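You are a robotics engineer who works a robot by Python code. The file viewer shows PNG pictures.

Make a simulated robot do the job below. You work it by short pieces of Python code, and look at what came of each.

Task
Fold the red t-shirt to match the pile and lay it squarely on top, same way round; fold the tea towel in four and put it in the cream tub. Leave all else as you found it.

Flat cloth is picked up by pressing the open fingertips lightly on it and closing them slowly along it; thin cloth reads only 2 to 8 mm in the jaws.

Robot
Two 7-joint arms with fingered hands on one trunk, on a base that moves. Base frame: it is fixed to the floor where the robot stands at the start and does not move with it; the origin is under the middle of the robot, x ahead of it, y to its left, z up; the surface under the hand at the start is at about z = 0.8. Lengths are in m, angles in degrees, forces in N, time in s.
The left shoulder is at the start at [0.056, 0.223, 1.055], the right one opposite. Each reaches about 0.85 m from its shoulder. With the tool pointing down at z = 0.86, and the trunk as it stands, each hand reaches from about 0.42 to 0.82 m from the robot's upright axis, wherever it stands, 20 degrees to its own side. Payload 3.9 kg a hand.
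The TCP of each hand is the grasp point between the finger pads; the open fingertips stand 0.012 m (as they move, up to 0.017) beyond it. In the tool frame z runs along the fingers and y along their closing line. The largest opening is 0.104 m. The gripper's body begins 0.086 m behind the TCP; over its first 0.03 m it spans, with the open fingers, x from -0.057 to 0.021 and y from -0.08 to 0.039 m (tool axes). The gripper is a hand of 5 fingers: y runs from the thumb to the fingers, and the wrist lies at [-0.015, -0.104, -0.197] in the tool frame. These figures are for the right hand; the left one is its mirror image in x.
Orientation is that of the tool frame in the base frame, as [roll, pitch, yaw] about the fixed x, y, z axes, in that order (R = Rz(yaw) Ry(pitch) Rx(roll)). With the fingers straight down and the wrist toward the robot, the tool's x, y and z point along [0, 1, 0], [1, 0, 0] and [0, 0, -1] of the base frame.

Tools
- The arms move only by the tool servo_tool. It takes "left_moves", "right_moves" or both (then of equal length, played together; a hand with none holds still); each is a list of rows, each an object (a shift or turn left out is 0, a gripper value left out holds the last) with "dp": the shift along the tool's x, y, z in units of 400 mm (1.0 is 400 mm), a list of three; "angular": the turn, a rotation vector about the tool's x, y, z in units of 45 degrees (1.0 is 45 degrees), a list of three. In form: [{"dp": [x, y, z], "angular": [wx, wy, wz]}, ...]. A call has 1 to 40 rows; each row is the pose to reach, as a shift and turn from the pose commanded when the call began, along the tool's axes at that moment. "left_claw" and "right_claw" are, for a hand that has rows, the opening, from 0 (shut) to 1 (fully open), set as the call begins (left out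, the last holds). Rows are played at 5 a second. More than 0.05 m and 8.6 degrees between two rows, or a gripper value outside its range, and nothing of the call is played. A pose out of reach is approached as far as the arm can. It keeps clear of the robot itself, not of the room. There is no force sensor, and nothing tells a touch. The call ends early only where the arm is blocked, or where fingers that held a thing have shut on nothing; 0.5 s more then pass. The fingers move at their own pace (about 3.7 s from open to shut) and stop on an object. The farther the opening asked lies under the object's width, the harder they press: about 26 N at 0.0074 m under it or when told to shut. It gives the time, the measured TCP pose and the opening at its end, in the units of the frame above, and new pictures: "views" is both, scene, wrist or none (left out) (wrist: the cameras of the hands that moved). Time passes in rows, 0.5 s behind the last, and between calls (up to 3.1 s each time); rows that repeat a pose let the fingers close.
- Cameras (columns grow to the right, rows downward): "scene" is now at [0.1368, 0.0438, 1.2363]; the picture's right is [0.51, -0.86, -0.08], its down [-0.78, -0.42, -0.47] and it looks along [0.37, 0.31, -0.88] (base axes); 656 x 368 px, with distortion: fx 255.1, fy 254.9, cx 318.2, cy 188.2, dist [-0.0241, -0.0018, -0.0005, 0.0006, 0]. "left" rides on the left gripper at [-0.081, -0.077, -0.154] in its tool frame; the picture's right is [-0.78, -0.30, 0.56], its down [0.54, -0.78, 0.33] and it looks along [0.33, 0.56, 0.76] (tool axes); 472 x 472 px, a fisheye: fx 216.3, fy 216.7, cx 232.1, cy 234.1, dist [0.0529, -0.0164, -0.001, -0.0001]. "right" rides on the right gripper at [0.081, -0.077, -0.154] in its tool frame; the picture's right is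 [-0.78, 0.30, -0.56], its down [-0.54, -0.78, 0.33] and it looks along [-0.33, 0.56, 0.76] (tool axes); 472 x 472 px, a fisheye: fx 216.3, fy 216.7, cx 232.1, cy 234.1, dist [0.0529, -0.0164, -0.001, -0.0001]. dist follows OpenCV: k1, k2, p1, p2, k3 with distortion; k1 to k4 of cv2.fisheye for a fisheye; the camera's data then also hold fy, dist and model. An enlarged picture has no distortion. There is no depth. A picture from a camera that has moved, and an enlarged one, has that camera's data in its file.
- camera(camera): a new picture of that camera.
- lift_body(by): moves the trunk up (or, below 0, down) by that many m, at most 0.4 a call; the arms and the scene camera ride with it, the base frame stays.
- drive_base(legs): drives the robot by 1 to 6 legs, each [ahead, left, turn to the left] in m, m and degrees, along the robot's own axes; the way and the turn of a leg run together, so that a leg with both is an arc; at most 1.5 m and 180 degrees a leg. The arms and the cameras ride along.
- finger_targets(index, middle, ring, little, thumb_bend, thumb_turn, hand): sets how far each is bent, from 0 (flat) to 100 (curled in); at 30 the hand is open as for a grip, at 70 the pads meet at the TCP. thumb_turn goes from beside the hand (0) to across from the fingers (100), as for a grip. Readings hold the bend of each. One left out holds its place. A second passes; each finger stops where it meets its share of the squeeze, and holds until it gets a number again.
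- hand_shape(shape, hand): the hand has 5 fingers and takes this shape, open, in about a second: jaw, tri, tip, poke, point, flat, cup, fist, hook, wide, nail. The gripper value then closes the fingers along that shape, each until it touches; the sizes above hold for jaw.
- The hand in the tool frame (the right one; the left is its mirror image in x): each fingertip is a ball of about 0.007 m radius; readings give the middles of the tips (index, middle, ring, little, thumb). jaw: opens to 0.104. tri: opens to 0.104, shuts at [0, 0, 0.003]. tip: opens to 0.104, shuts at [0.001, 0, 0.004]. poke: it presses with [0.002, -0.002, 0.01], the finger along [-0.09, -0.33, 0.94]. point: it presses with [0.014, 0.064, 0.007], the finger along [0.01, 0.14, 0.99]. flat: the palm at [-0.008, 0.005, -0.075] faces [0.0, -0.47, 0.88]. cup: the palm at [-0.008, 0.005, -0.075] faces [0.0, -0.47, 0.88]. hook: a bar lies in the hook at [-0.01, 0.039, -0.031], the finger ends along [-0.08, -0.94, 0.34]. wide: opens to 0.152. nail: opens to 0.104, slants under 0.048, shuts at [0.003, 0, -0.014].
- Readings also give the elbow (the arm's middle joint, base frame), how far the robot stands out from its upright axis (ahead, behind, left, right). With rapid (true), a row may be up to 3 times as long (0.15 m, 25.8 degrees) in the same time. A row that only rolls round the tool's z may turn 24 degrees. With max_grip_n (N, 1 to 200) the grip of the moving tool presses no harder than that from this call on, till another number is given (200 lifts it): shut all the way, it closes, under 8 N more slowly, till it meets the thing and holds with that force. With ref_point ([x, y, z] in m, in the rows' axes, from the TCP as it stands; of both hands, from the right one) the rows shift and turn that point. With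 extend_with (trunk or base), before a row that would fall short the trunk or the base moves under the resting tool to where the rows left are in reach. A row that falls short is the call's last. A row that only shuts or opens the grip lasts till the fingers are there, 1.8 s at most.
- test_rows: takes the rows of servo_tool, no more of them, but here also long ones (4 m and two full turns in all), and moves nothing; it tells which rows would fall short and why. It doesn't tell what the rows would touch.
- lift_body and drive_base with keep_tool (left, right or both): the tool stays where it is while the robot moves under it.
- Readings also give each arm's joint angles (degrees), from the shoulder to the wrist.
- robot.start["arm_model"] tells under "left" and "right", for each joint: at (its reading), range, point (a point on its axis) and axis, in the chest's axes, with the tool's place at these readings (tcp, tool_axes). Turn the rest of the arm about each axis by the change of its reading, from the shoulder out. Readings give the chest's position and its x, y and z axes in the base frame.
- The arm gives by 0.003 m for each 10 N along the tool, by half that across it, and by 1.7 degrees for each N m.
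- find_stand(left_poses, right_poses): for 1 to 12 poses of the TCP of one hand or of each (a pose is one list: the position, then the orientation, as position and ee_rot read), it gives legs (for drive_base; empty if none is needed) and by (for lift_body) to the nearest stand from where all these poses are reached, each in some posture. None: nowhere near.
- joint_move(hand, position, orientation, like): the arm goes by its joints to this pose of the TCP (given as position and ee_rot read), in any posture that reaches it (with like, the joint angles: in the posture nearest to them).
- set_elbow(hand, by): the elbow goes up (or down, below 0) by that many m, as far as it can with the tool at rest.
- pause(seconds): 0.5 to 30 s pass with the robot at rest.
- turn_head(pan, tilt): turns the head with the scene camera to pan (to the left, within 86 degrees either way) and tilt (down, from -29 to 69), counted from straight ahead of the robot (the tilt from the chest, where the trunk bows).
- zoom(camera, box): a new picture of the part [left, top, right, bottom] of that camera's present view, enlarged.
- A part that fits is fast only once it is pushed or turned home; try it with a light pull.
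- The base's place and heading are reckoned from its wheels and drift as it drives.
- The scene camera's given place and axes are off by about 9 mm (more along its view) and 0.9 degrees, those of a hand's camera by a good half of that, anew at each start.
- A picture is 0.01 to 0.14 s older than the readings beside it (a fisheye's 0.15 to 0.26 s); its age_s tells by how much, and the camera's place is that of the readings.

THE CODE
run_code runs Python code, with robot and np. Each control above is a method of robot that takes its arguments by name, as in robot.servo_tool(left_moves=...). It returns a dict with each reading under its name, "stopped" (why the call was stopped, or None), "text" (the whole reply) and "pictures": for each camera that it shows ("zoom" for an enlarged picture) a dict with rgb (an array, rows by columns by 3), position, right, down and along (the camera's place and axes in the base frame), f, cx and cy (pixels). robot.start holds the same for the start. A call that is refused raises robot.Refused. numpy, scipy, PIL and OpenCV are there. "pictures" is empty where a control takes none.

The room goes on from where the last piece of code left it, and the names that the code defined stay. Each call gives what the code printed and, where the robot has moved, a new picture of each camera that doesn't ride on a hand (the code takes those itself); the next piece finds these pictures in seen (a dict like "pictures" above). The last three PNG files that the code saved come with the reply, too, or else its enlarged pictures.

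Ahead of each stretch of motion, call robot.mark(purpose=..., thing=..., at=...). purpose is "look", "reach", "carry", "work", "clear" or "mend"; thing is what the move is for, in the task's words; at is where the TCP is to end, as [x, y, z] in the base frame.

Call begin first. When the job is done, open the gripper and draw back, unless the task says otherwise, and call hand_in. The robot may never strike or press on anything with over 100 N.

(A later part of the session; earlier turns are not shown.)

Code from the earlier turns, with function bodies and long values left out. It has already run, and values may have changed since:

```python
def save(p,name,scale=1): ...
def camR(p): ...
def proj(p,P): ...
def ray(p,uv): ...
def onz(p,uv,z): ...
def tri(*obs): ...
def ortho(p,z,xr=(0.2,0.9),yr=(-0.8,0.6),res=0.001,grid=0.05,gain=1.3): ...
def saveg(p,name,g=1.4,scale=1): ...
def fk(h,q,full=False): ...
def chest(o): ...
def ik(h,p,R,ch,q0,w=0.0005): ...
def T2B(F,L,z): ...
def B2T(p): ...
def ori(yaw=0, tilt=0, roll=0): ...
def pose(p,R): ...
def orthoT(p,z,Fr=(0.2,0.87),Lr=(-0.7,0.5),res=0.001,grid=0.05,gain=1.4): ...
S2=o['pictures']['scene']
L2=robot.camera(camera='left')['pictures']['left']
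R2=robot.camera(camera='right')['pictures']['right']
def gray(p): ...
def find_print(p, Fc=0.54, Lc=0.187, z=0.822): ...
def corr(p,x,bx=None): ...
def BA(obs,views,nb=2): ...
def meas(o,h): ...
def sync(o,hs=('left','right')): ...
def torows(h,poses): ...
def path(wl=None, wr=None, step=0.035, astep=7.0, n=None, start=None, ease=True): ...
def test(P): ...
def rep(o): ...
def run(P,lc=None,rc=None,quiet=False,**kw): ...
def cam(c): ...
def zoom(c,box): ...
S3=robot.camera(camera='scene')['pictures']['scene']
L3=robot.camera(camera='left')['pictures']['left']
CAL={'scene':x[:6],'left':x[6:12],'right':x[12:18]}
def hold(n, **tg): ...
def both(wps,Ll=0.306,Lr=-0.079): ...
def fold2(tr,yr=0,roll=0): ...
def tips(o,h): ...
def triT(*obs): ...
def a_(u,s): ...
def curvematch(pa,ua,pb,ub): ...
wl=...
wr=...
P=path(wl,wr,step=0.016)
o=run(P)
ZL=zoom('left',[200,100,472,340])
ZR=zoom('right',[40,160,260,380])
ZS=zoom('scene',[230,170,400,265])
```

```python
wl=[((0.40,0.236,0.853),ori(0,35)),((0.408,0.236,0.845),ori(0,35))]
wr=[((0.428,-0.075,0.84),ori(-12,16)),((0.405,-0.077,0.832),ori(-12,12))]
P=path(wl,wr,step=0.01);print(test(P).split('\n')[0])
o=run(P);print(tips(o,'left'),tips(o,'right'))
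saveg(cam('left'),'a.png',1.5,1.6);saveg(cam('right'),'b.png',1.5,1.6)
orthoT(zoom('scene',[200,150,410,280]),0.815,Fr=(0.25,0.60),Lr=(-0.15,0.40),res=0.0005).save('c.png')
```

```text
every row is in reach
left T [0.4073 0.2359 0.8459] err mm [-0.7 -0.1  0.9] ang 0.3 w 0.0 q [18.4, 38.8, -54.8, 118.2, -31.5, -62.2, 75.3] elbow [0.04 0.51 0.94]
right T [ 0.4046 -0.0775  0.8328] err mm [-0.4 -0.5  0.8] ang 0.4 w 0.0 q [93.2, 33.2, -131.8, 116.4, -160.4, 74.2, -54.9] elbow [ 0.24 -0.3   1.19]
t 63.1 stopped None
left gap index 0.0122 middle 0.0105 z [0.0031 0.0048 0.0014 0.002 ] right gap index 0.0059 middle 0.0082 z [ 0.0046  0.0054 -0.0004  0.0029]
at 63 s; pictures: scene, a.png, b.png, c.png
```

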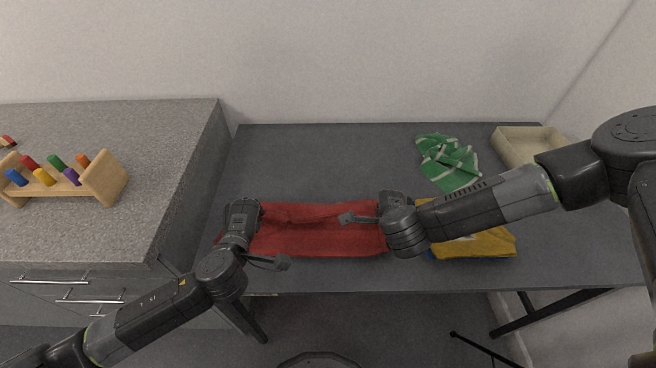

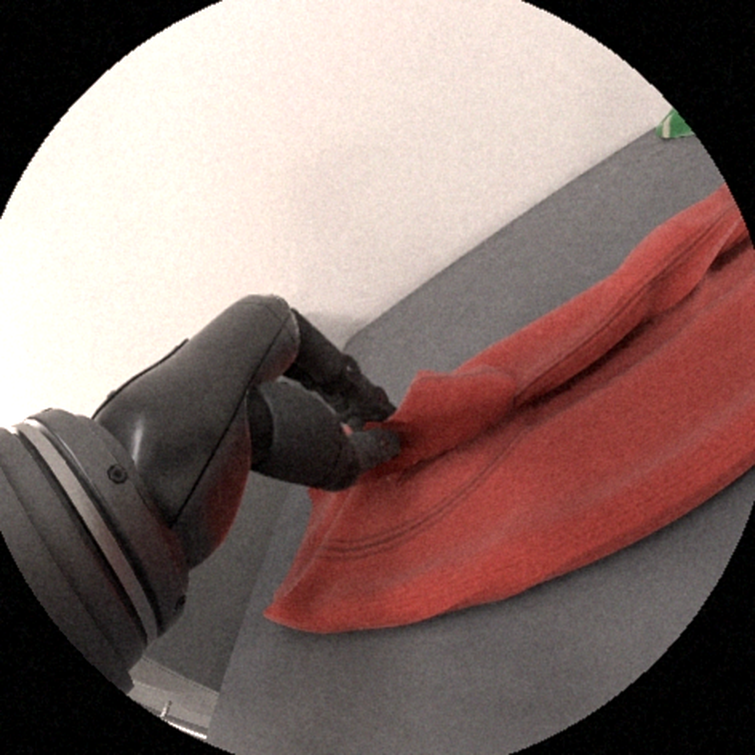

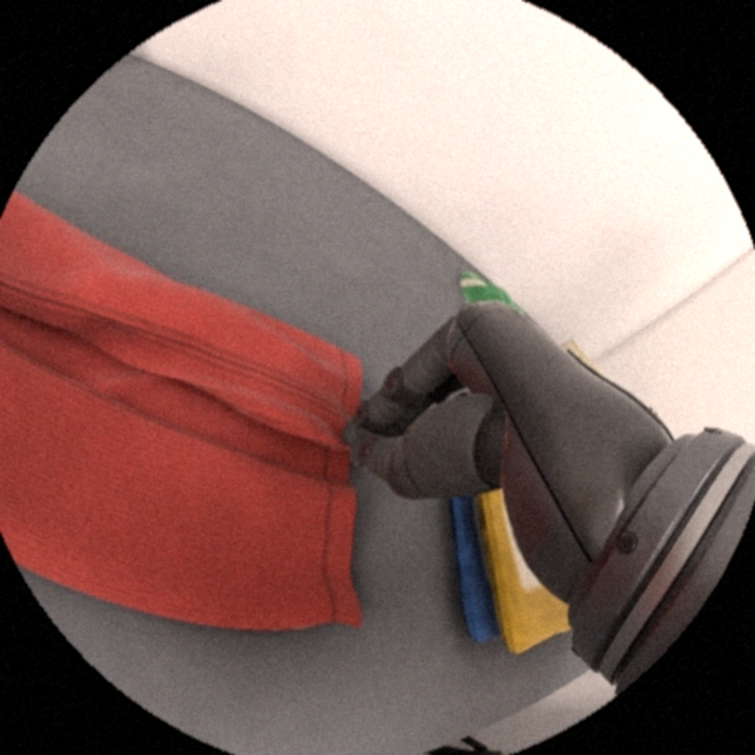

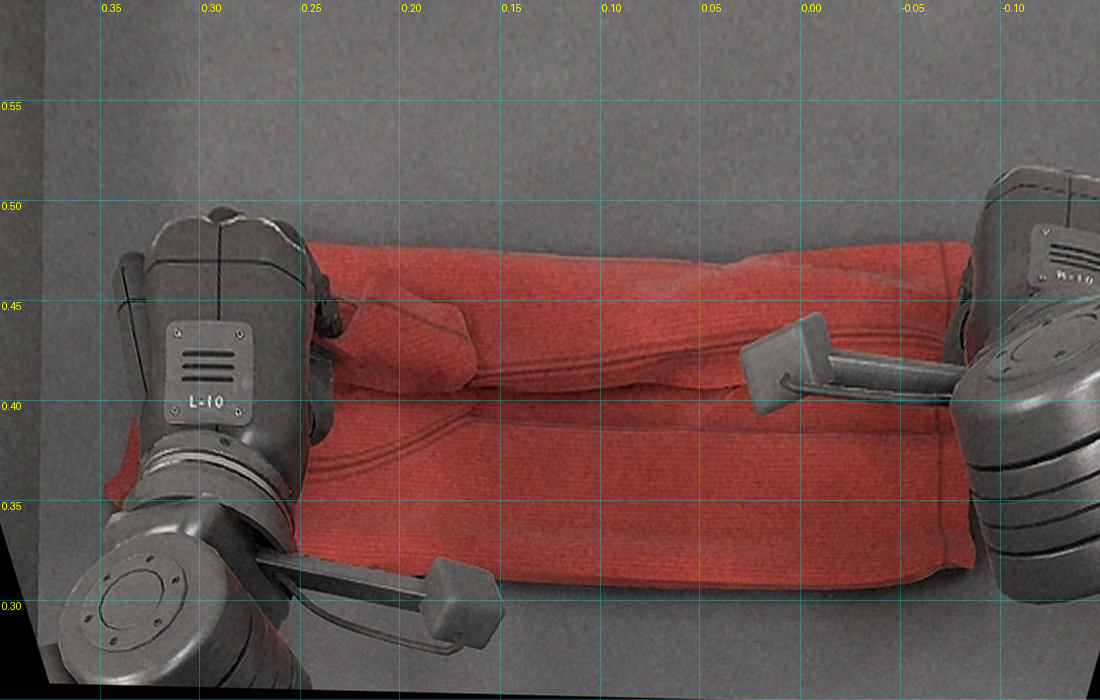

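```python
robot.mark(purpose="clear",thing="red t-shirt",at=list(T2B(0.36,0.236,0.92)))
P=path([((0.392,0.236,0.842),ori(0,35))],[((0.403,-0.078,0.83),ori(-12,12))],n=4,ease=False)
o=run(P,lc=0.3,rc=0.3,quiet=True)
P=path([((0.365,0.236,0.86),ori(0,30)),((0.36,0.25,0.96),ori(-15,15))],[((0.395,-0.085,0.87),ori(-8,8)),((0.39,-0.13,0.98),ori(5,0))],step=0.03)
o=run(P,lc=0.45,rc=0.45)
saveg(cam('left'),'a.png',1.5,1.6)
saveg(zoom('scene',[200,150,410,280]),'b.png',1.5,2)
orthoT(zoom('scene',[200,150,410,280]),0.815,Fr=(0.25,0.60),Lr=(-0.15,0.40),res=0.0005).save('c.png')
```

```text
left T [0.3599 0.2491 0.9607] err mm [-0.1 -0.9  0.7] ang 0.2 w 0.0468 q [37.5, 52.4, -45.6, 136.7, 26.1, -75.6, 51.2] elbow [0.09 0.56 1.03]
right T [ 0.3893 -0.1317  0.98  ] err mm [-0.7 -1.7  0. ] ang 0.1 w 0.0461 q [114.9, 58.0, -121.7, 123.8, -122.6, 57.3, -107.5] elbow [ 0.13 -0.4   1.26]
t 67.2 stopped None
at 67 s; pictures: scene, a.png, b.png, c.png
```

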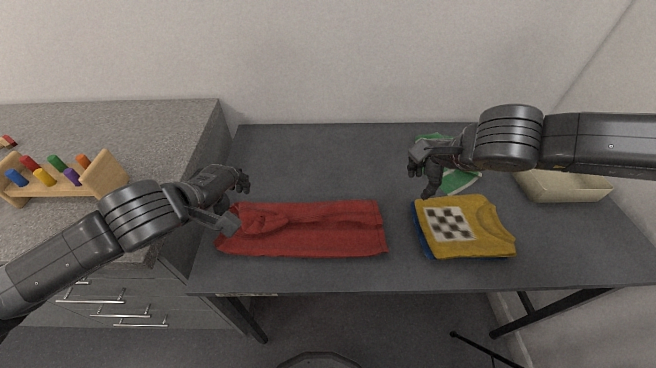

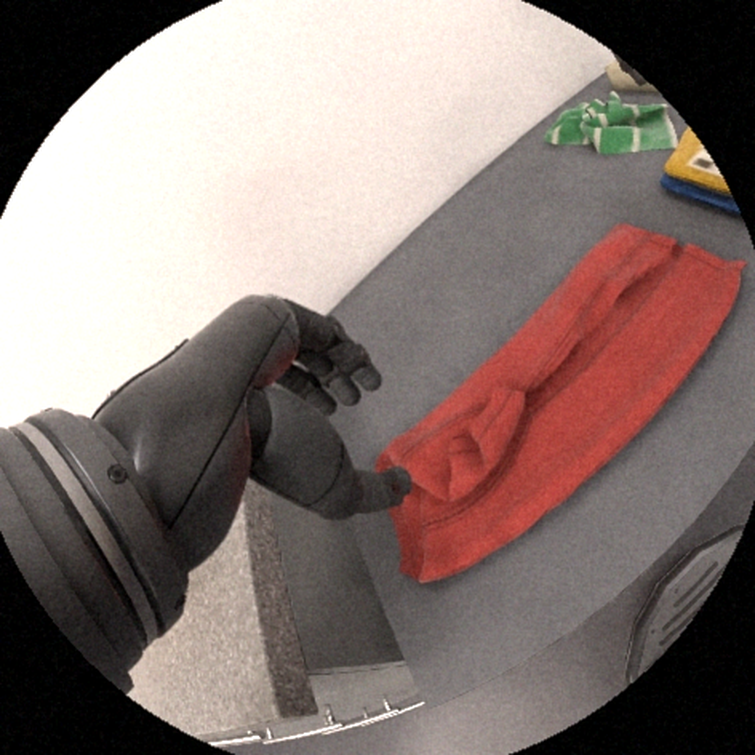

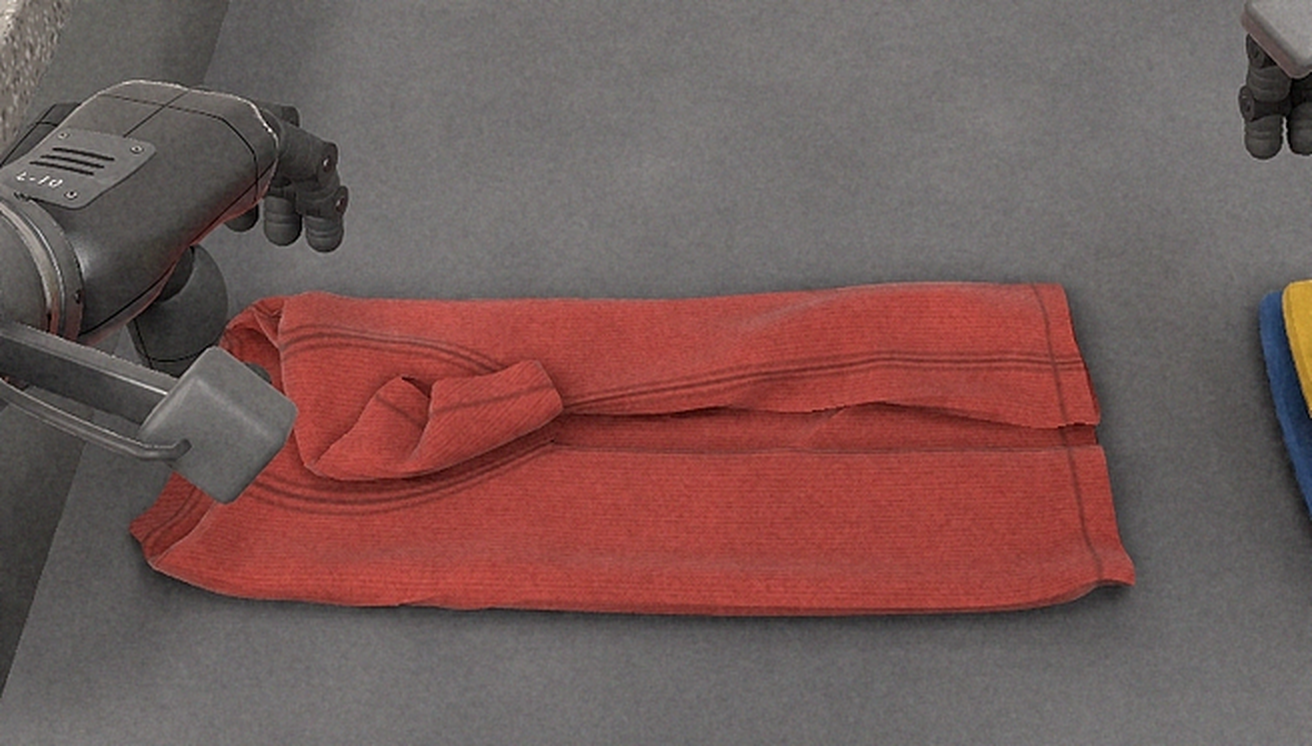

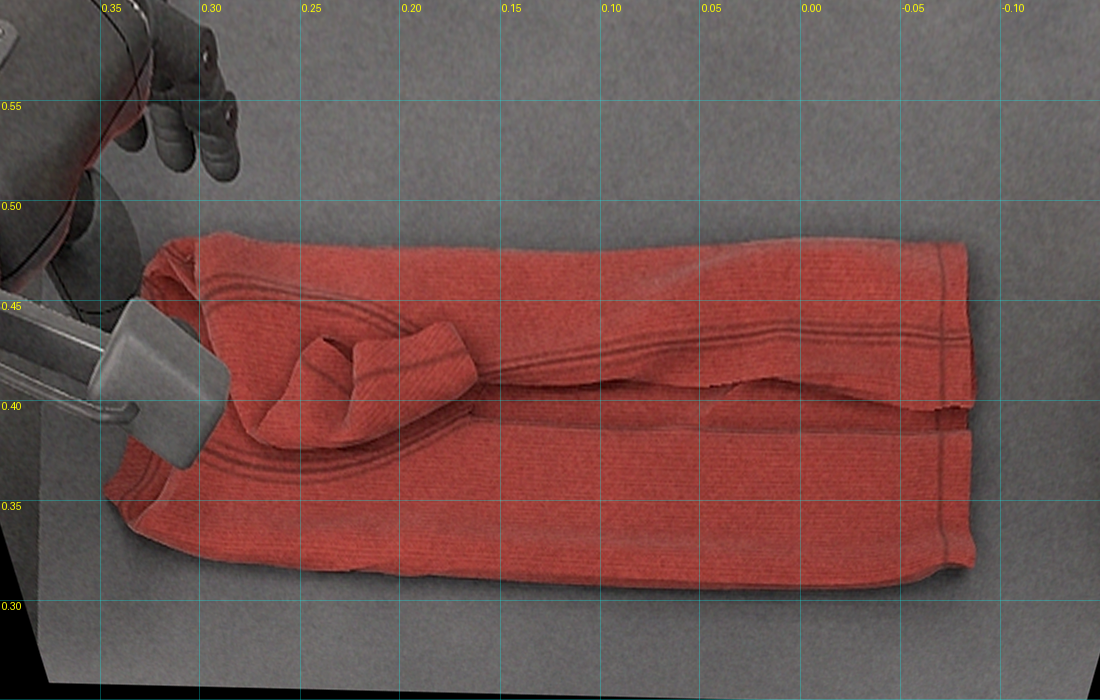

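```python
ZL=zoom('left',[225,215,365,375]);ZS=zoom('scene',[210,185,310,265]);ZR=cam('right')
saveg(ZL,'a.png',1.6,2.2);saveg(ZS,'b.png',1.6,2);saveg(ZR,'c.png',1.4,2)
```

```text
at 67 s; pictures: a.png, b.png, c.png
```

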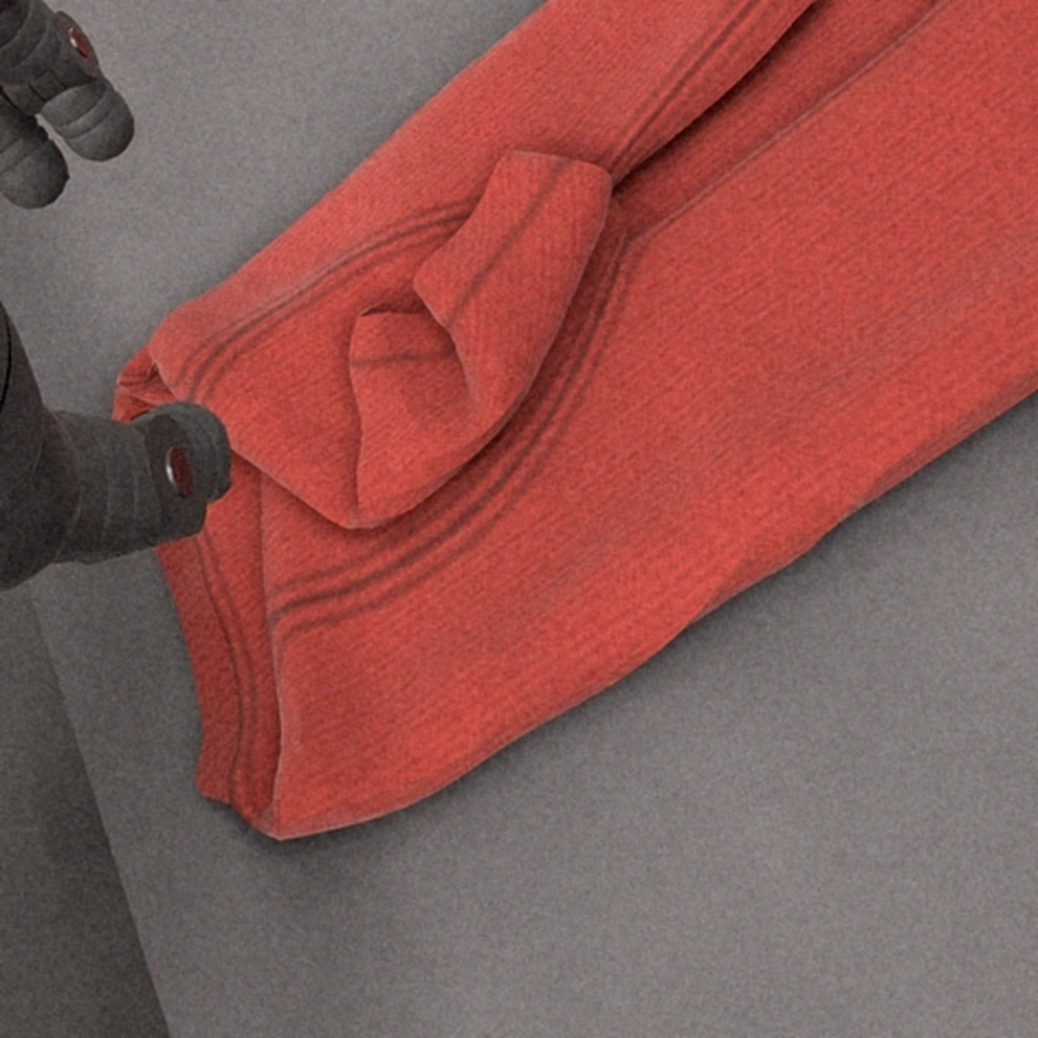

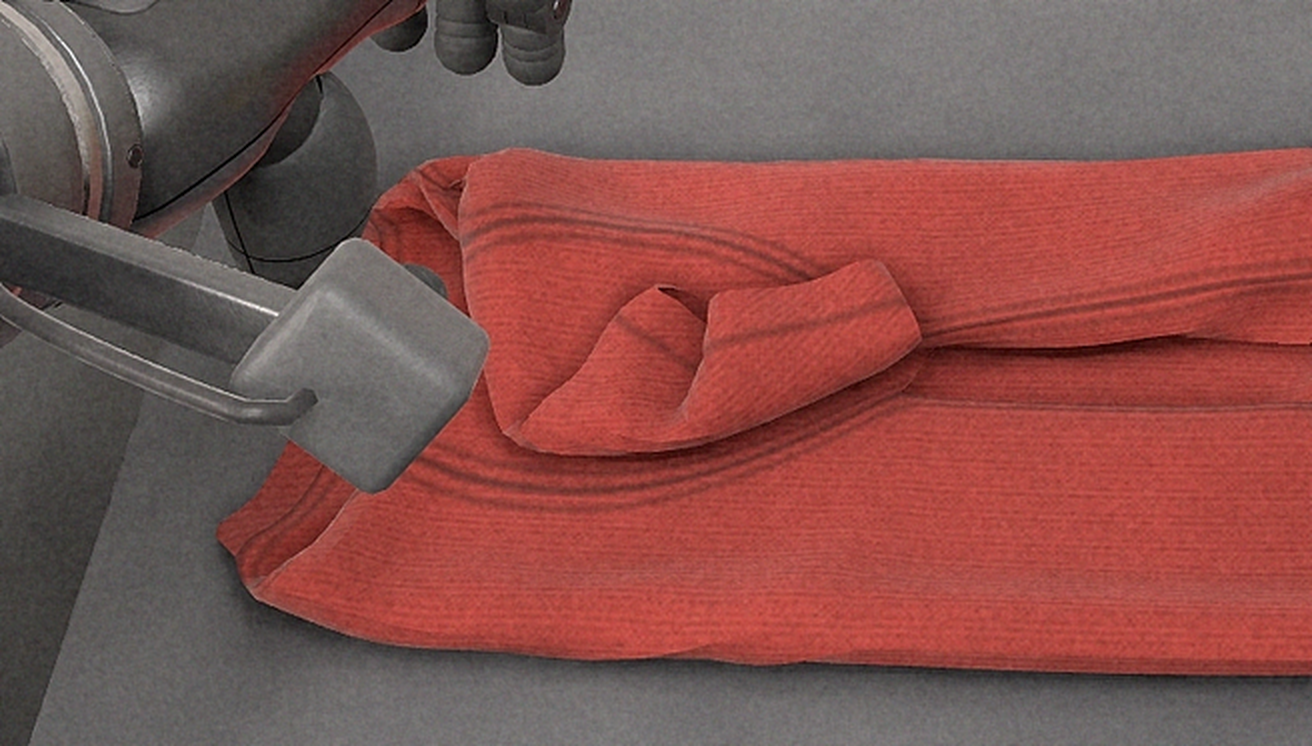

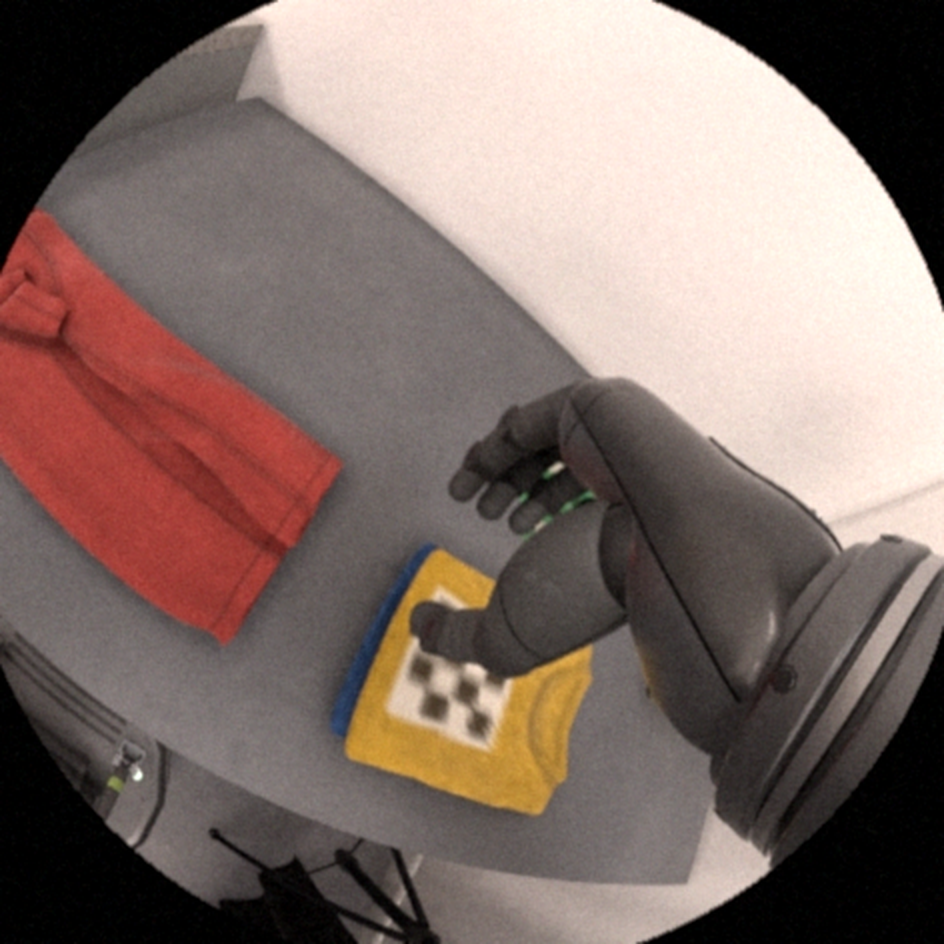

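```python
print('corner r',triT((ZL,a_((508,151),2.2)),(ZS,a_((868,261),2)),(ZR,a_((63,298),2))))
print('bend r',triT((ZL,a_((611,176),2.2)),(ZS,a_((921,338),2))))
print('kink',triT((ZL,a_((414,284),2.2)),(ZS,a_((712,294),2)),(ZR,a_((28,281),2))))
print('tip',triT((ZL,a_((362,313),2.2)),(ZS,a_((655,287),2))))
print('left bend',triT((ZL,a_((356,528),2.2)),(ZS,a_((520,443),2))))
print('shoulder far',triT((ZL,a_((150,346),2.2)),(ZS,a_((470,162),2))))
print('collar near',triT((ZL,a_((199,793),2.2)),(ZS,a_((217,533),2))))
print('armpit1',triT((ZL,a_((630,238),2.2)),(ZS,a_((905,395),2))))
ZP=zoom('scene',[400,180,530,275]);ZPr=zoom('right',[155,260,310,420])
saveg(ZP,'a.png',1.5,2);saveg(ZPr,'b.png',1.5,2)
```

```text
corner r (array([0.421, 0.174, 0.842]), array([0.001 , 0.0013, 0.002 ]))
bend r (array([0.402, 0.159, 0.83 ]), array([0.0001, 0.0001]))
kink (array([0.413, 0.217, 0.838]), array([0.0013, 0.0004, 0.0013]))
tip (array([0.41 , 0.232, 0.845]), array([0.0001, 0.0001]))
left bend (array([0.4  , 0.281, 0.782]), array([0.0002, 0.0002]))
shoulder far (array([0.464, 0.294, 0.834]), array([0.0008, 0.0008]))
collar near (array([0.359, 0.352, 0.806]), array([0.0004, 0.0004]))
armpit1 (array([0.397, 0.166, 0.808]), array([0.0005, 0.0005]))
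at 67 s; pictures: a.png, b.png
```

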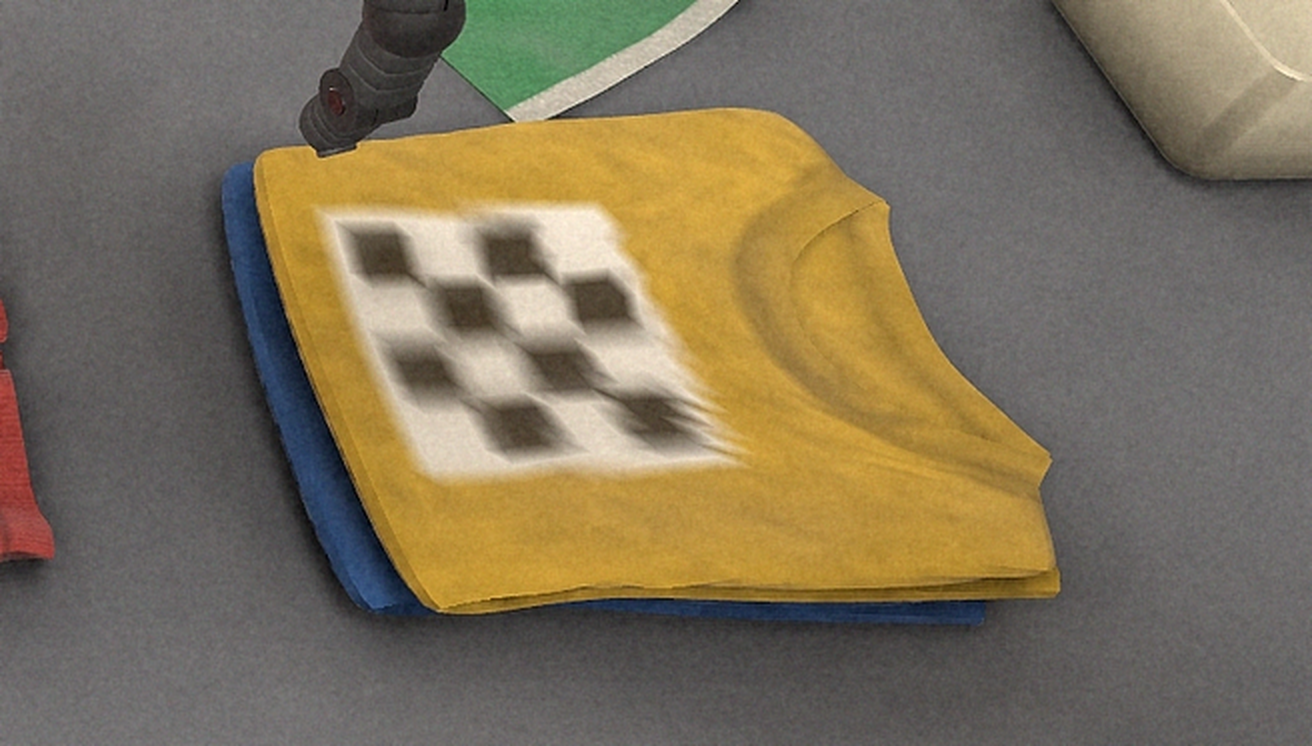

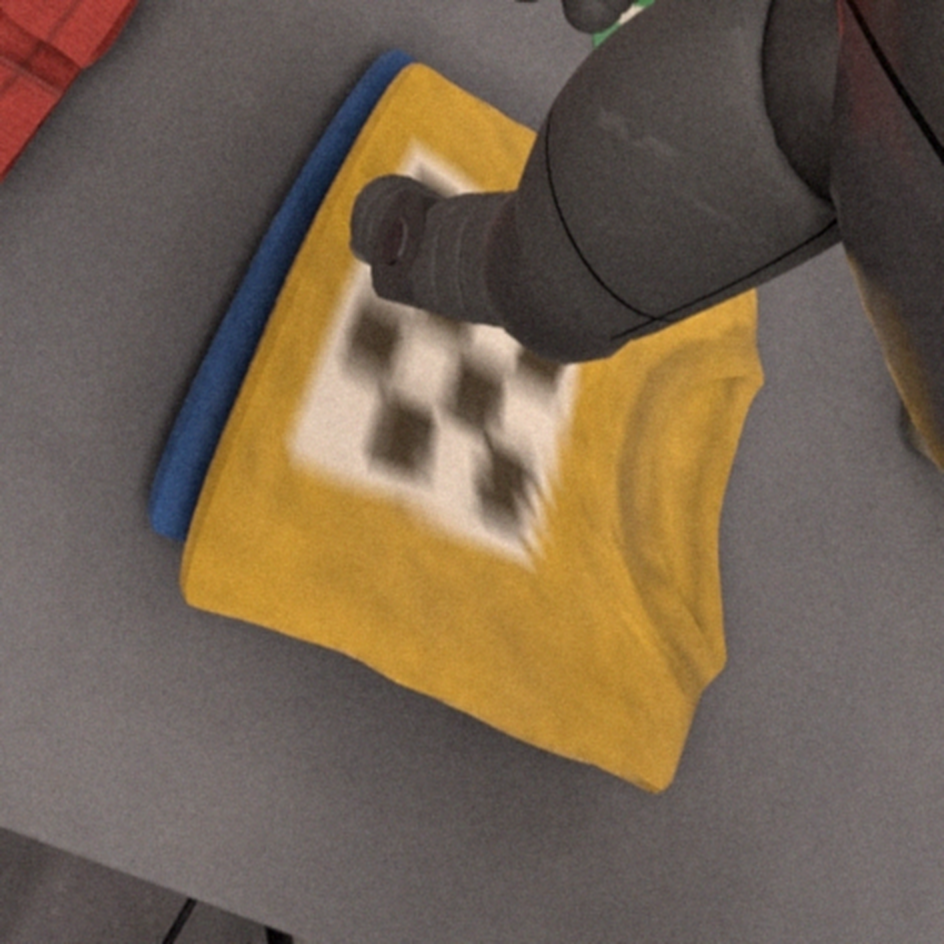

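```python
print('pile collar near',triT((ZP,a_((1051,459),2)),(ZPr,a_((725,662),2))))
print('pile collar far',triT((ZP,a_((888,205),2)),(ZPr,a_((763,380),2))))
print('pile print nl',triT((ZP,a_((428,476),2)),(ZPr,a_((291,462),2))))
print('pile print fl',triT((ZP,a_((316,207),2)),(ZPr,a_((412,140),2))))
print('pile corner nl',triT((ZP,a_((440,610),2)),(ZPr,a_((187,602),2))))
print('pile corner fl',triT((ZP,a_((258,153),2)),(ZPr,a_((413,64),2))))
print('pile corner nr',triT((ZP,a_((1058,578),2)),(ZPr,a_((660,793),2))))
ZL_old=ZL;ZS_old=ZS
Rsw=ori(8,-20)
def tipT(F,L,zb,R,off=(0.011,0.038,0.004)): return tuple(np.array([F,L,zb+0.007])-B2T(R@np.array(off)))
robot.mark(purpose="mend",thing="red t-shirt: turned-back sleeve end",at=list(T2B(*tipT(0.32,0.20,0.825,Rsw))))
P=path([(tipT(0.44,0.216,0.858,Rsw),Rsw)],None,step=0.025)
o=run(P,lc=0.6);print(o['left_fingertips'])
ZL=zoom('left',[170,130,370,330]);saveg(ZL,'a.png',1.6,2.2)
saveg(zoom('scene',[210,175,310,265]),'b.png',1.6,2)
```

```text
pile collar near (array([ 0.336, -0.404,  0.829]), array([0.0008, 0.0008]))
pile collar far (array([ 0.436, -0.401,  0.828]), array([0.0009, 0.0009]))
pile print nl (array([ 0.327, -0.199,  0.843]), array([0.0008, 0.0008]))
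pile print fl (array([ 0.432, -0.195,  0.84 ]), array([0.0003, 0.0003]))
pile corner nl (array([ 0.287, -0.192,  0.834]), array([0.0001, 0.0001]))
pile corner fl (array([ 0.459, -0.184,  0.835]), array([0., 0.]))
pile corner nr (array([ 0.293, -0.381,  0.832]), array([0.0001, 0.0001]))
left T [0.408  0.2005 0.8825] err mm [0.5 0.2 0.7] ang 0.1 w 0.0601 q [50.5, 24.5, -50.3, 98.8, 38.7, -102.6, 57.5] elbow [0.19 0.43 1.01]
right T [ 0.3906 -0.1316  0.9796] err mm [ 0.6 -1.6 -0.4] ang 0.1 w 0.0461 q [114.9, 57.9, -121.6, 123.7, -122.6, 57.3, -107.5] elbow [ 0.13 -0.4   1.26]
t 70.1 stopped None
[[-0.0064, 0.0378, 0.0042], [0.0113, 0.038, 0.0045], [0.0282, 0.0391, 0.0002], [0.0431, 0.0409, -0.0112], [-0.0003, -0.039, 0.003]]
at 70 s; pictures: scene, a.png, b.png
```

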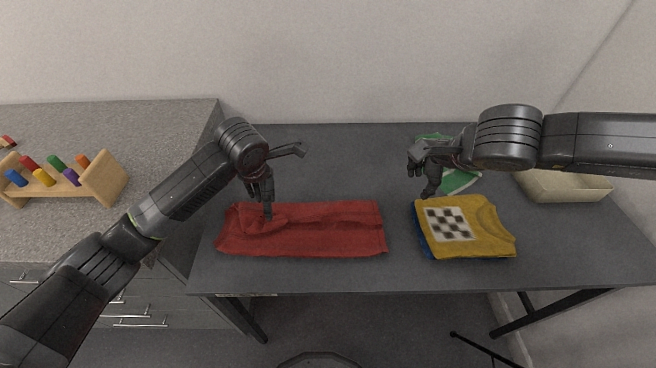

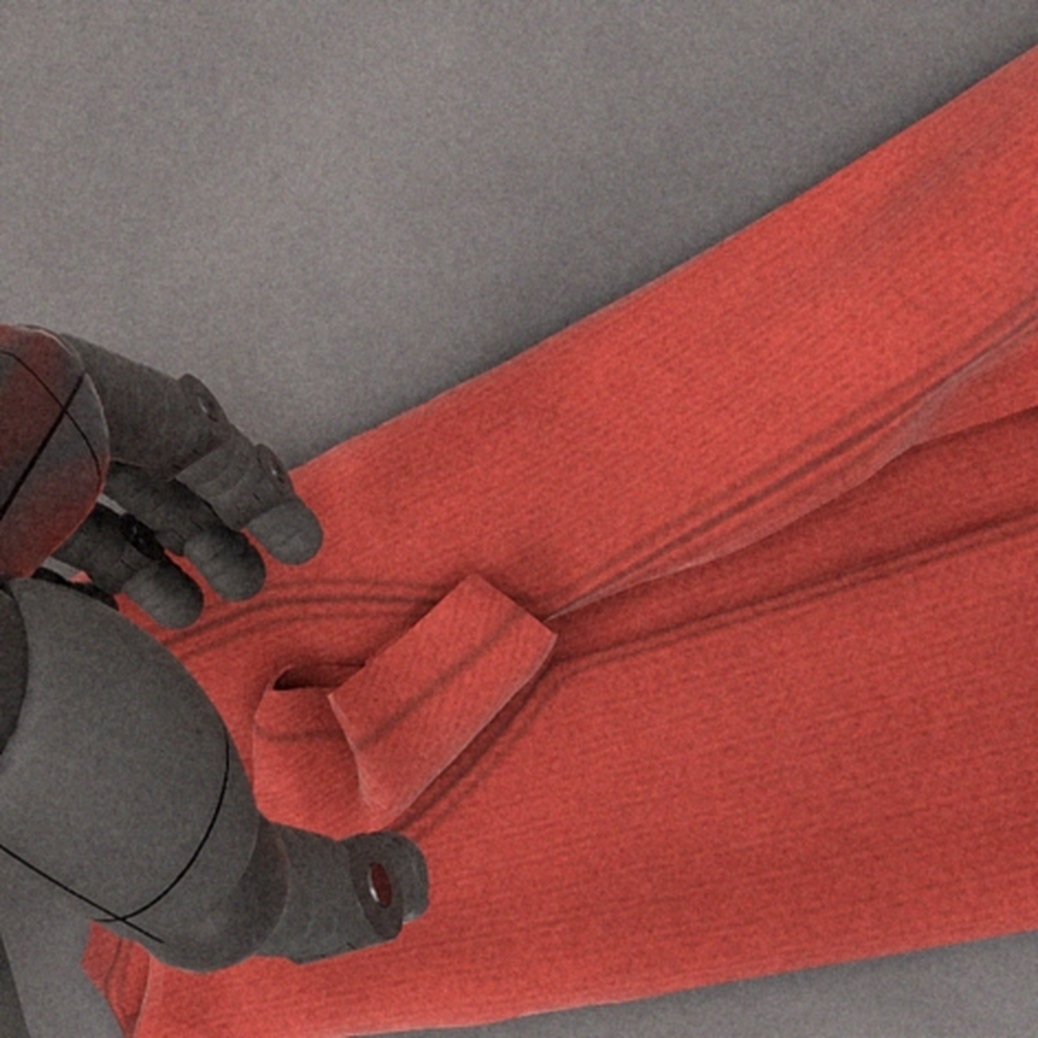

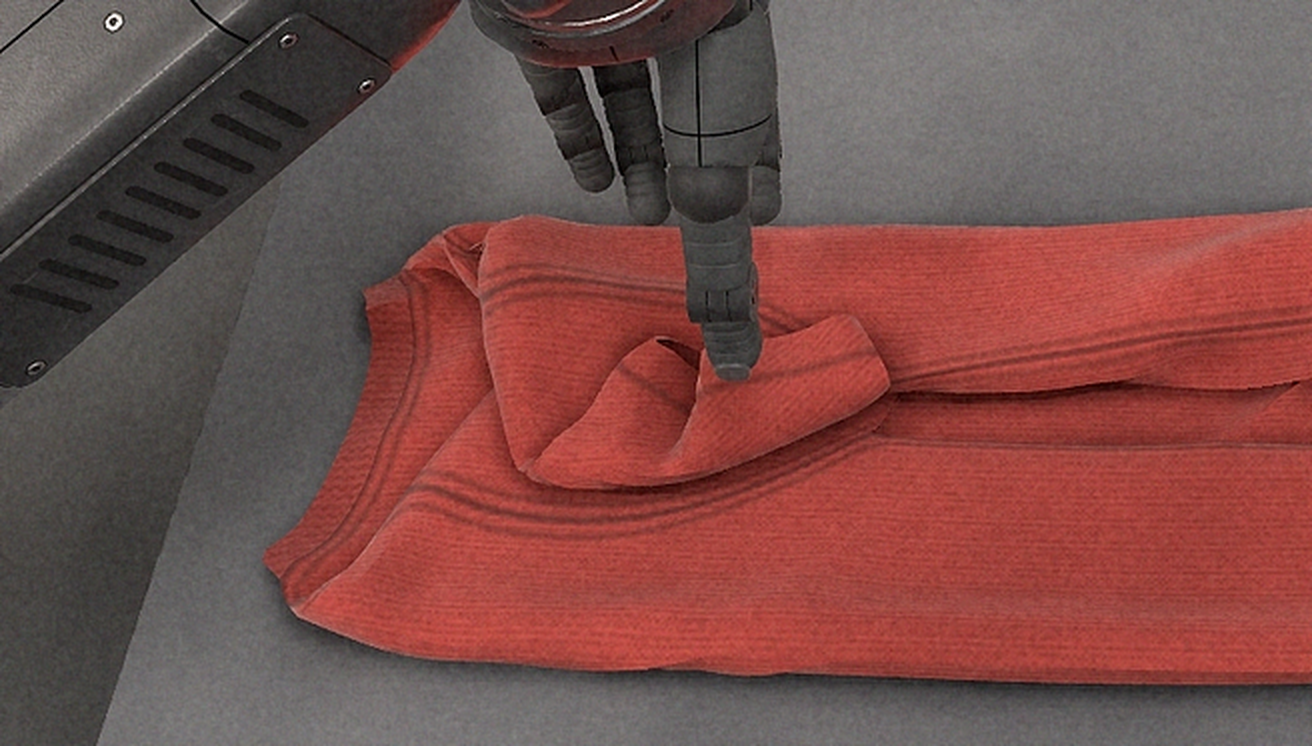

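```python
print('corner r',triT((ZL_old,a_((508,151),2.2)),(ZL,a_((474,573),2.2)),(ZS_old,a_((868,261),2))))
print('kink',triT((ZL_old,a_((414,284),2.2)),(ZL,a_((328,695),2.2)),(ZS_old,a_((712,294),2))))
print('tip',triT((ZL_old,a_((362,313),2.2)),(ZL,a_((274,688),2.2)),(ZS_old,a_((655,287),2))))
print('bend r',triT((ZL_old,a_((611,176),2.2)),(ZL,a_((557,636),2.2)),(ZS_old,a_((921,338),2))))
print('seam');curvematch(ZL,[a_(u,2.2) for u in [(200,635),(260,609),(330,598),(410,600)]],ZL_old,[a_(u,2.2) for u in [(190,395),(210,352),(255,322),(300,293),(350,260),(400,233),(468,208)]])
print('hinge');curvematch(ZL,[a_(u,2.2) for u in [(400,817),(470,745)]],ZL_old,[a_(u,2.2) for u in [(400,515),(460,470),(520,400),(570,300),(600,230)]])
```

```text
corner r (array([0.425, 0.173, 0.835]), array([0.0009, 0.0011, 0.002 ]))
kink (array([0.411, 0.217, 0.84 ]), array([0.0011, 0.0011, 0.0002]))
tip (array([0.419, 0.234, 0.834]), array([0.0012, 0.0008, 0.0008]))
bend r (array([0.404, 0.16 , 0.827]), array([0.001 , 0.0014, 0.0005]))
seam
[0.441 0.252 0.832] 0.0001
[0.441 0.233 0.828] 0.0001
[0.436 0.213 0.828] 0.0001
[0.427 0.192 0.827] 0.0
hinge
[0.376 0.22  0.82 ] 0.0001
[0.387 0.195 0.818] 0.0001
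at 70 s; pictures: none, as the robot has not moved
```

```python
w=[(tipT(0.438,0.217,0.829,Rsw),Rsw),(tipT(0.42,0.215,0.826,Rsw),Rsw),(tipT(0.385,0.212,0.828,Rsw),Rsw),(tipT(0.35,0.208,0.824,Rsw),Rsw),(tipT(0.325,0.205,0.821,Rsw),Rsw),(tipT(0.312,0.203,0.85,Rsw),Rsw)]
P=path(w,None,step=0.012);print(len(P['left']),test(P).split('\n')[0])
o=run(P)
saveg(cam('left'),'a.png',1.6,1.8)
saveg(zoom('scene',[200,175,310,275]),'b.png',1.6,2)
```

```text
19 every row is in reach
left T [0.2793 0.1872 0.8745] err mm [-0.2 -0.2  0.7] ang 0.1 w 0.0601 q [44.2, 31.3, -58.2, 124.9, 39.4, -109.8, 76.8] elbow [0.16 0.47 0.99]
right T [ 0.3903 -0.1316  0.9796] err mm [ 0.3 -1.6 -0.4] ang 0.1 w 0.0461 q [115.1, 57.9, -121.5, 123.7, -122.4, 57.4, -107.6] elbow [ 0.13 -0.4   1.26]
t 74.2 stopped None
at 74 s; pictures: scene, a.png, b.png
```

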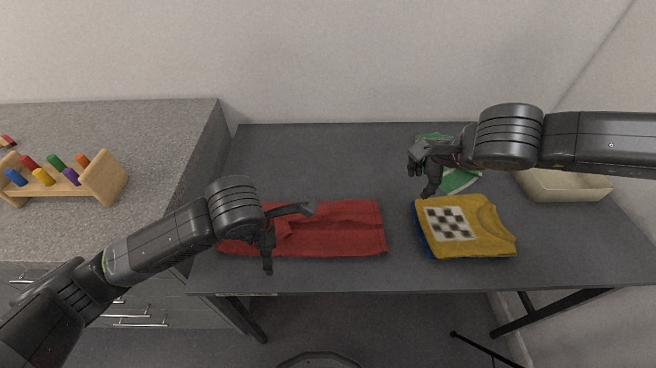

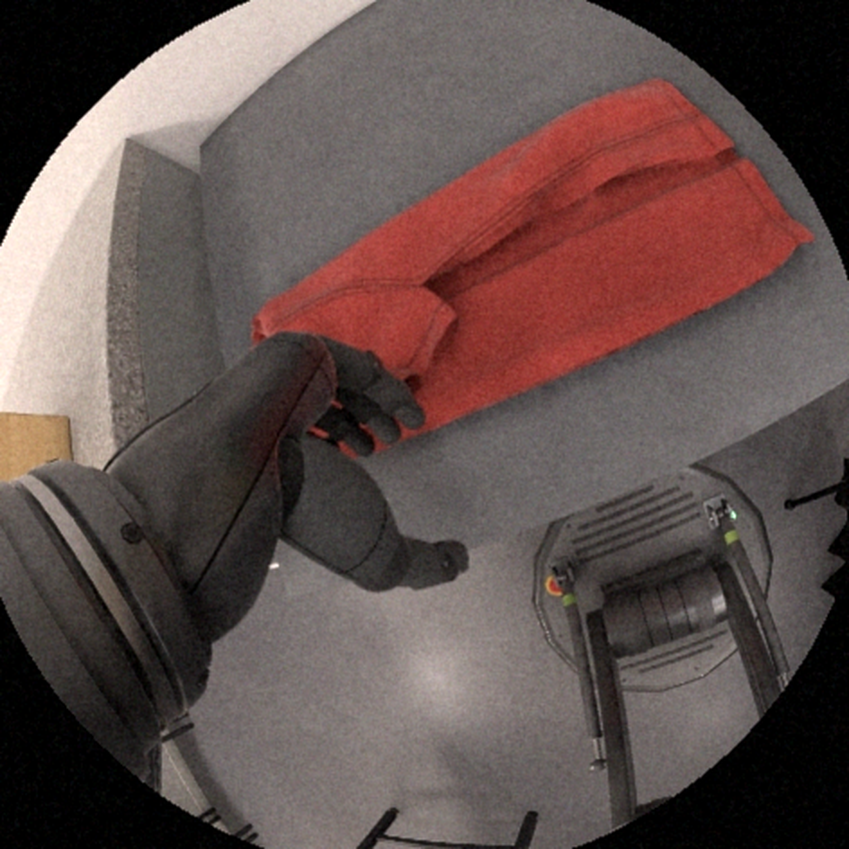

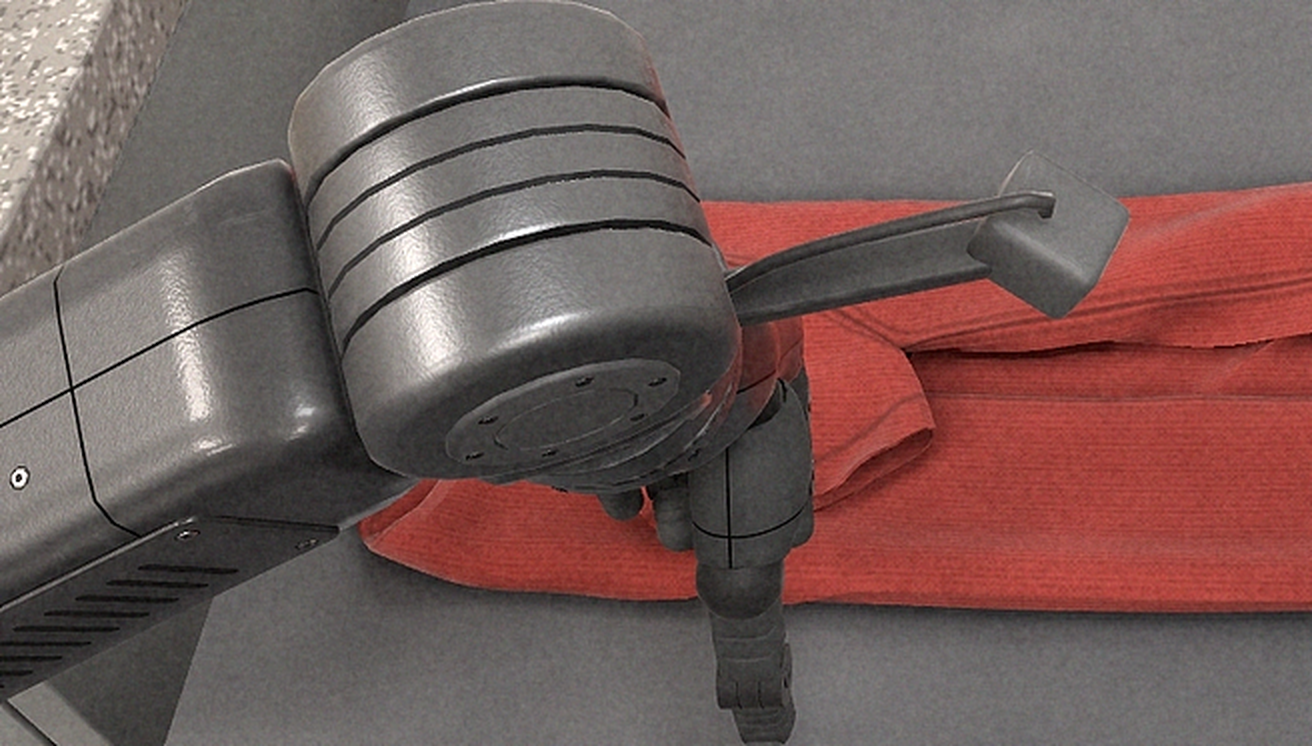

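```python
Sc=cam('scene')
print('counter back corner',triT((corr(S3,CAL['scene']),a_((437,197),2)),(corr(R2,CAL['right']),a_((298,107),2)),(corr(L3,CAL['left']),a_((238,349),2))))
print('counter front corner',triT((corr(S2,CAL['scene']),a_((286,525),2)),(corr(L2,CAL['left']),a_((642,600),2))))
ch=chest(o);qr=np.array(o['right_joint angles'])
qt,e,a=ik('right',T2B(0.335,-0.075,0.95),ori(85),ch,[55,55,-65,110,85,-55,-35]);print(qt.round(),e,a)
for s_ in np.linspace(0,1,9):
    T_,A_,P_=fk('right',qr+(qt-qr)*s_,True);print(B2T(ch[0]+ch[1]@T_).round(2),B2T(ch[0]+ch[1]@P_[3]).round(2))
q=np.array(o['left_joint angles'])
for p,R in [((0.459,-0.065,0.811),ori(-80)),((0.459,-0.065,0.811),ori(-88)),((0.459,-0.09,0.811),ori(-88)),((0.459,-0.09,0.811),ori(-80)),((0.459,0.29,0.84),ori(-88,15))]:
    q,e,a=ik('left',T2B(*p),R,ch,q);print('left',p,q.round(0),round(e*1000),round(a))
print(B2T(ch[0]),o['robot x, y, heading'])
```

```text
counter back corner (array([0.869, 0.424, 0.913]), array([0.0008, 0.0034, 0.0026]))
counter front corner (array([0.257, 0.433, 0.912]), array([0.0003, 0.0003]))
[ 65.  57. -65. 111.  99. -67. -38.] 4.29221605521499e-07 0.00011427230755479192
[ 0.39 -0.13  0.98] [ 0.13 -0.4   1.26]
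[ 0.34 -0.02  1.  ] [ 0.14 -0.4   1.24]
[0.34 0.05 1.07] [ 0.14 -0.4   1.22]
[0.38 0.06 1.16] [ 0.15 -0.4   1.21]
[0.46 0.02 1.19] [ 0.15 -0.4   1.19]
[ 0.52 -0.04  1.15] [ 0.15 -0.4   1.17]
[ 0.52 -0.09  1.06] [ 0.15 -0.4   1.15]
[ 0.45 -0.09  0.97] [ 0.14 -0.4   1.13]
[ 0.34 -0.08  0.95] [ 0.13 -0.4   1.11]
left (0.459, -0.065, 0.811) [ 65.  -6. -76.  44.  83. -52. -40.] 0 0
left (0.459, -0.065, 0.811) [ 66. -10. -74.  36.  89. -56. -54.] 0 0
left (0.459, -0.09, 0.811) [ 68. -16. -74.  26.  91. -56. -58.] 0 0
left (0.459, -0.09, 0.811) [ 67. -12. -77.  37.  85. -51. -42.] 0 0
left (0.459, 0.29, 0.84) [ 50.  36. -45.  61. 105. -77. -83.] 0 0
[-0.08406446  0.08899515  1.1948    ] [-0.0756, 0.0804, 9.5]
at 74 s; pictures: none, as the robot has not moved
```

```python
robot.mark(purpose="reach",thing="red t-shirt: hem corners",at=list(T2B(0.33,-0.063,0.811)))
o=robot.drive_base(legs=[[0.05,-0.035,0]]);sync(o);print(o['robot x, y, heading'],o['stopped'])
pp=pose(T2B(0.345,-0.085,0.94),ori(85))
try:
    o=robot.joint_move(hand='right',position=pp[:3],orientation=pp[3:],like=[55,55,-62,112,90,-60,-38]);sync(o);rep(o)
except robot.Refused as e: print('refused',e)
```

```text
[-0.0208, 0.0547, 9.4] None
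left T [0.3288 0.1532 0.8746] err mm [0. 0. 0.] ang 0.0 w 0.0601 q [44.3, 31.2, -58.0, 125.0, 39.5, -110.0, 76.8] elbow [0.21 0.43 0.99]
right T [ 0.3451 -0.0853  0.9398] err mm [0. 0. 0.] ang 0.0 w 0.0461 q [57.7, 56.4, -59.9, 119.9, 92.3, -66.9, -29.8] elbow [ 0.17 -0.43  1.09]
t 81.1 stopped None
at 81 s; pictures: scene
```

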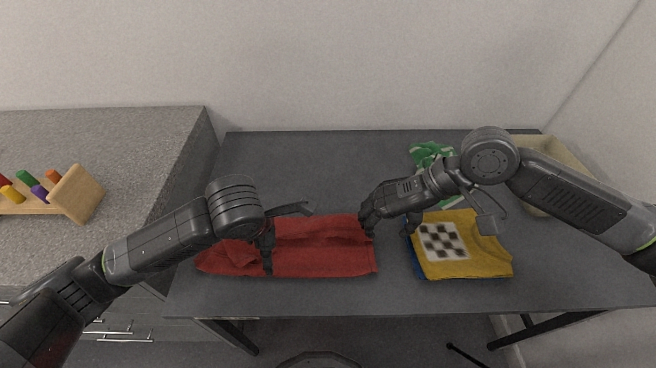

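```python
orthoT(zoom('scene',[180,170,410,300]),0.81,Fr=(0.25,0.55),Lr=(-0.15,0.40),res=0.0005).save('a.png')
orthoT(cam('right'),0.81,Fr=(0.25,0.55),Lr=(-0.15,0.40),res=0.0005).save('b.png')
RL=ori(-88);RR=ori(85)
wl=[((0.41,0.09,0.93),ori(-45,-8)),((0.458,-0.05,0.88),RL),((0.459,-0.063,0.811),RL),((0.459,-0.088,0.811),RL),((0.459,0.10,1.0),RL),((0.459,0.29,0.84),ori(-88,10))]
wr=[((0.335,-0.07,0.91),RR),((0.33,-0.063,0.87),RR),((0.33,-0.063,0.811),RR),((0.33,-0.088,0.811),RR),((0.33,0.10,1.0),RR),((0.33,0.29,0.84),ori(85,-10))]
Q=path(wl,wr,step=0.045);print(len(Q['left']));print(test({h:q[::-1][::2][::-1] for h,q in Q.items()}))
```

```text
37
every row is in reach
left fingertips at the last pose, as now bent (base frame): [[0.407, 0.322, 0.843], [0.424, 0.326, 0.843], [0.441, 0.329, 0.847], [0.455, 0.332, 0.859], [0.398, 0.398, 0.83]]
right fingertips at the last pose, as now bent (base frame): [[0.268, 0.369, 0.832], [0.285, 0.371, 0.832], [0.302, 0.374, 0.836], [0.316, 0.379, 0.847], [0.279, 0.31, 0.843]]
at 81 s; pictures: scene, a.png, b.png
```

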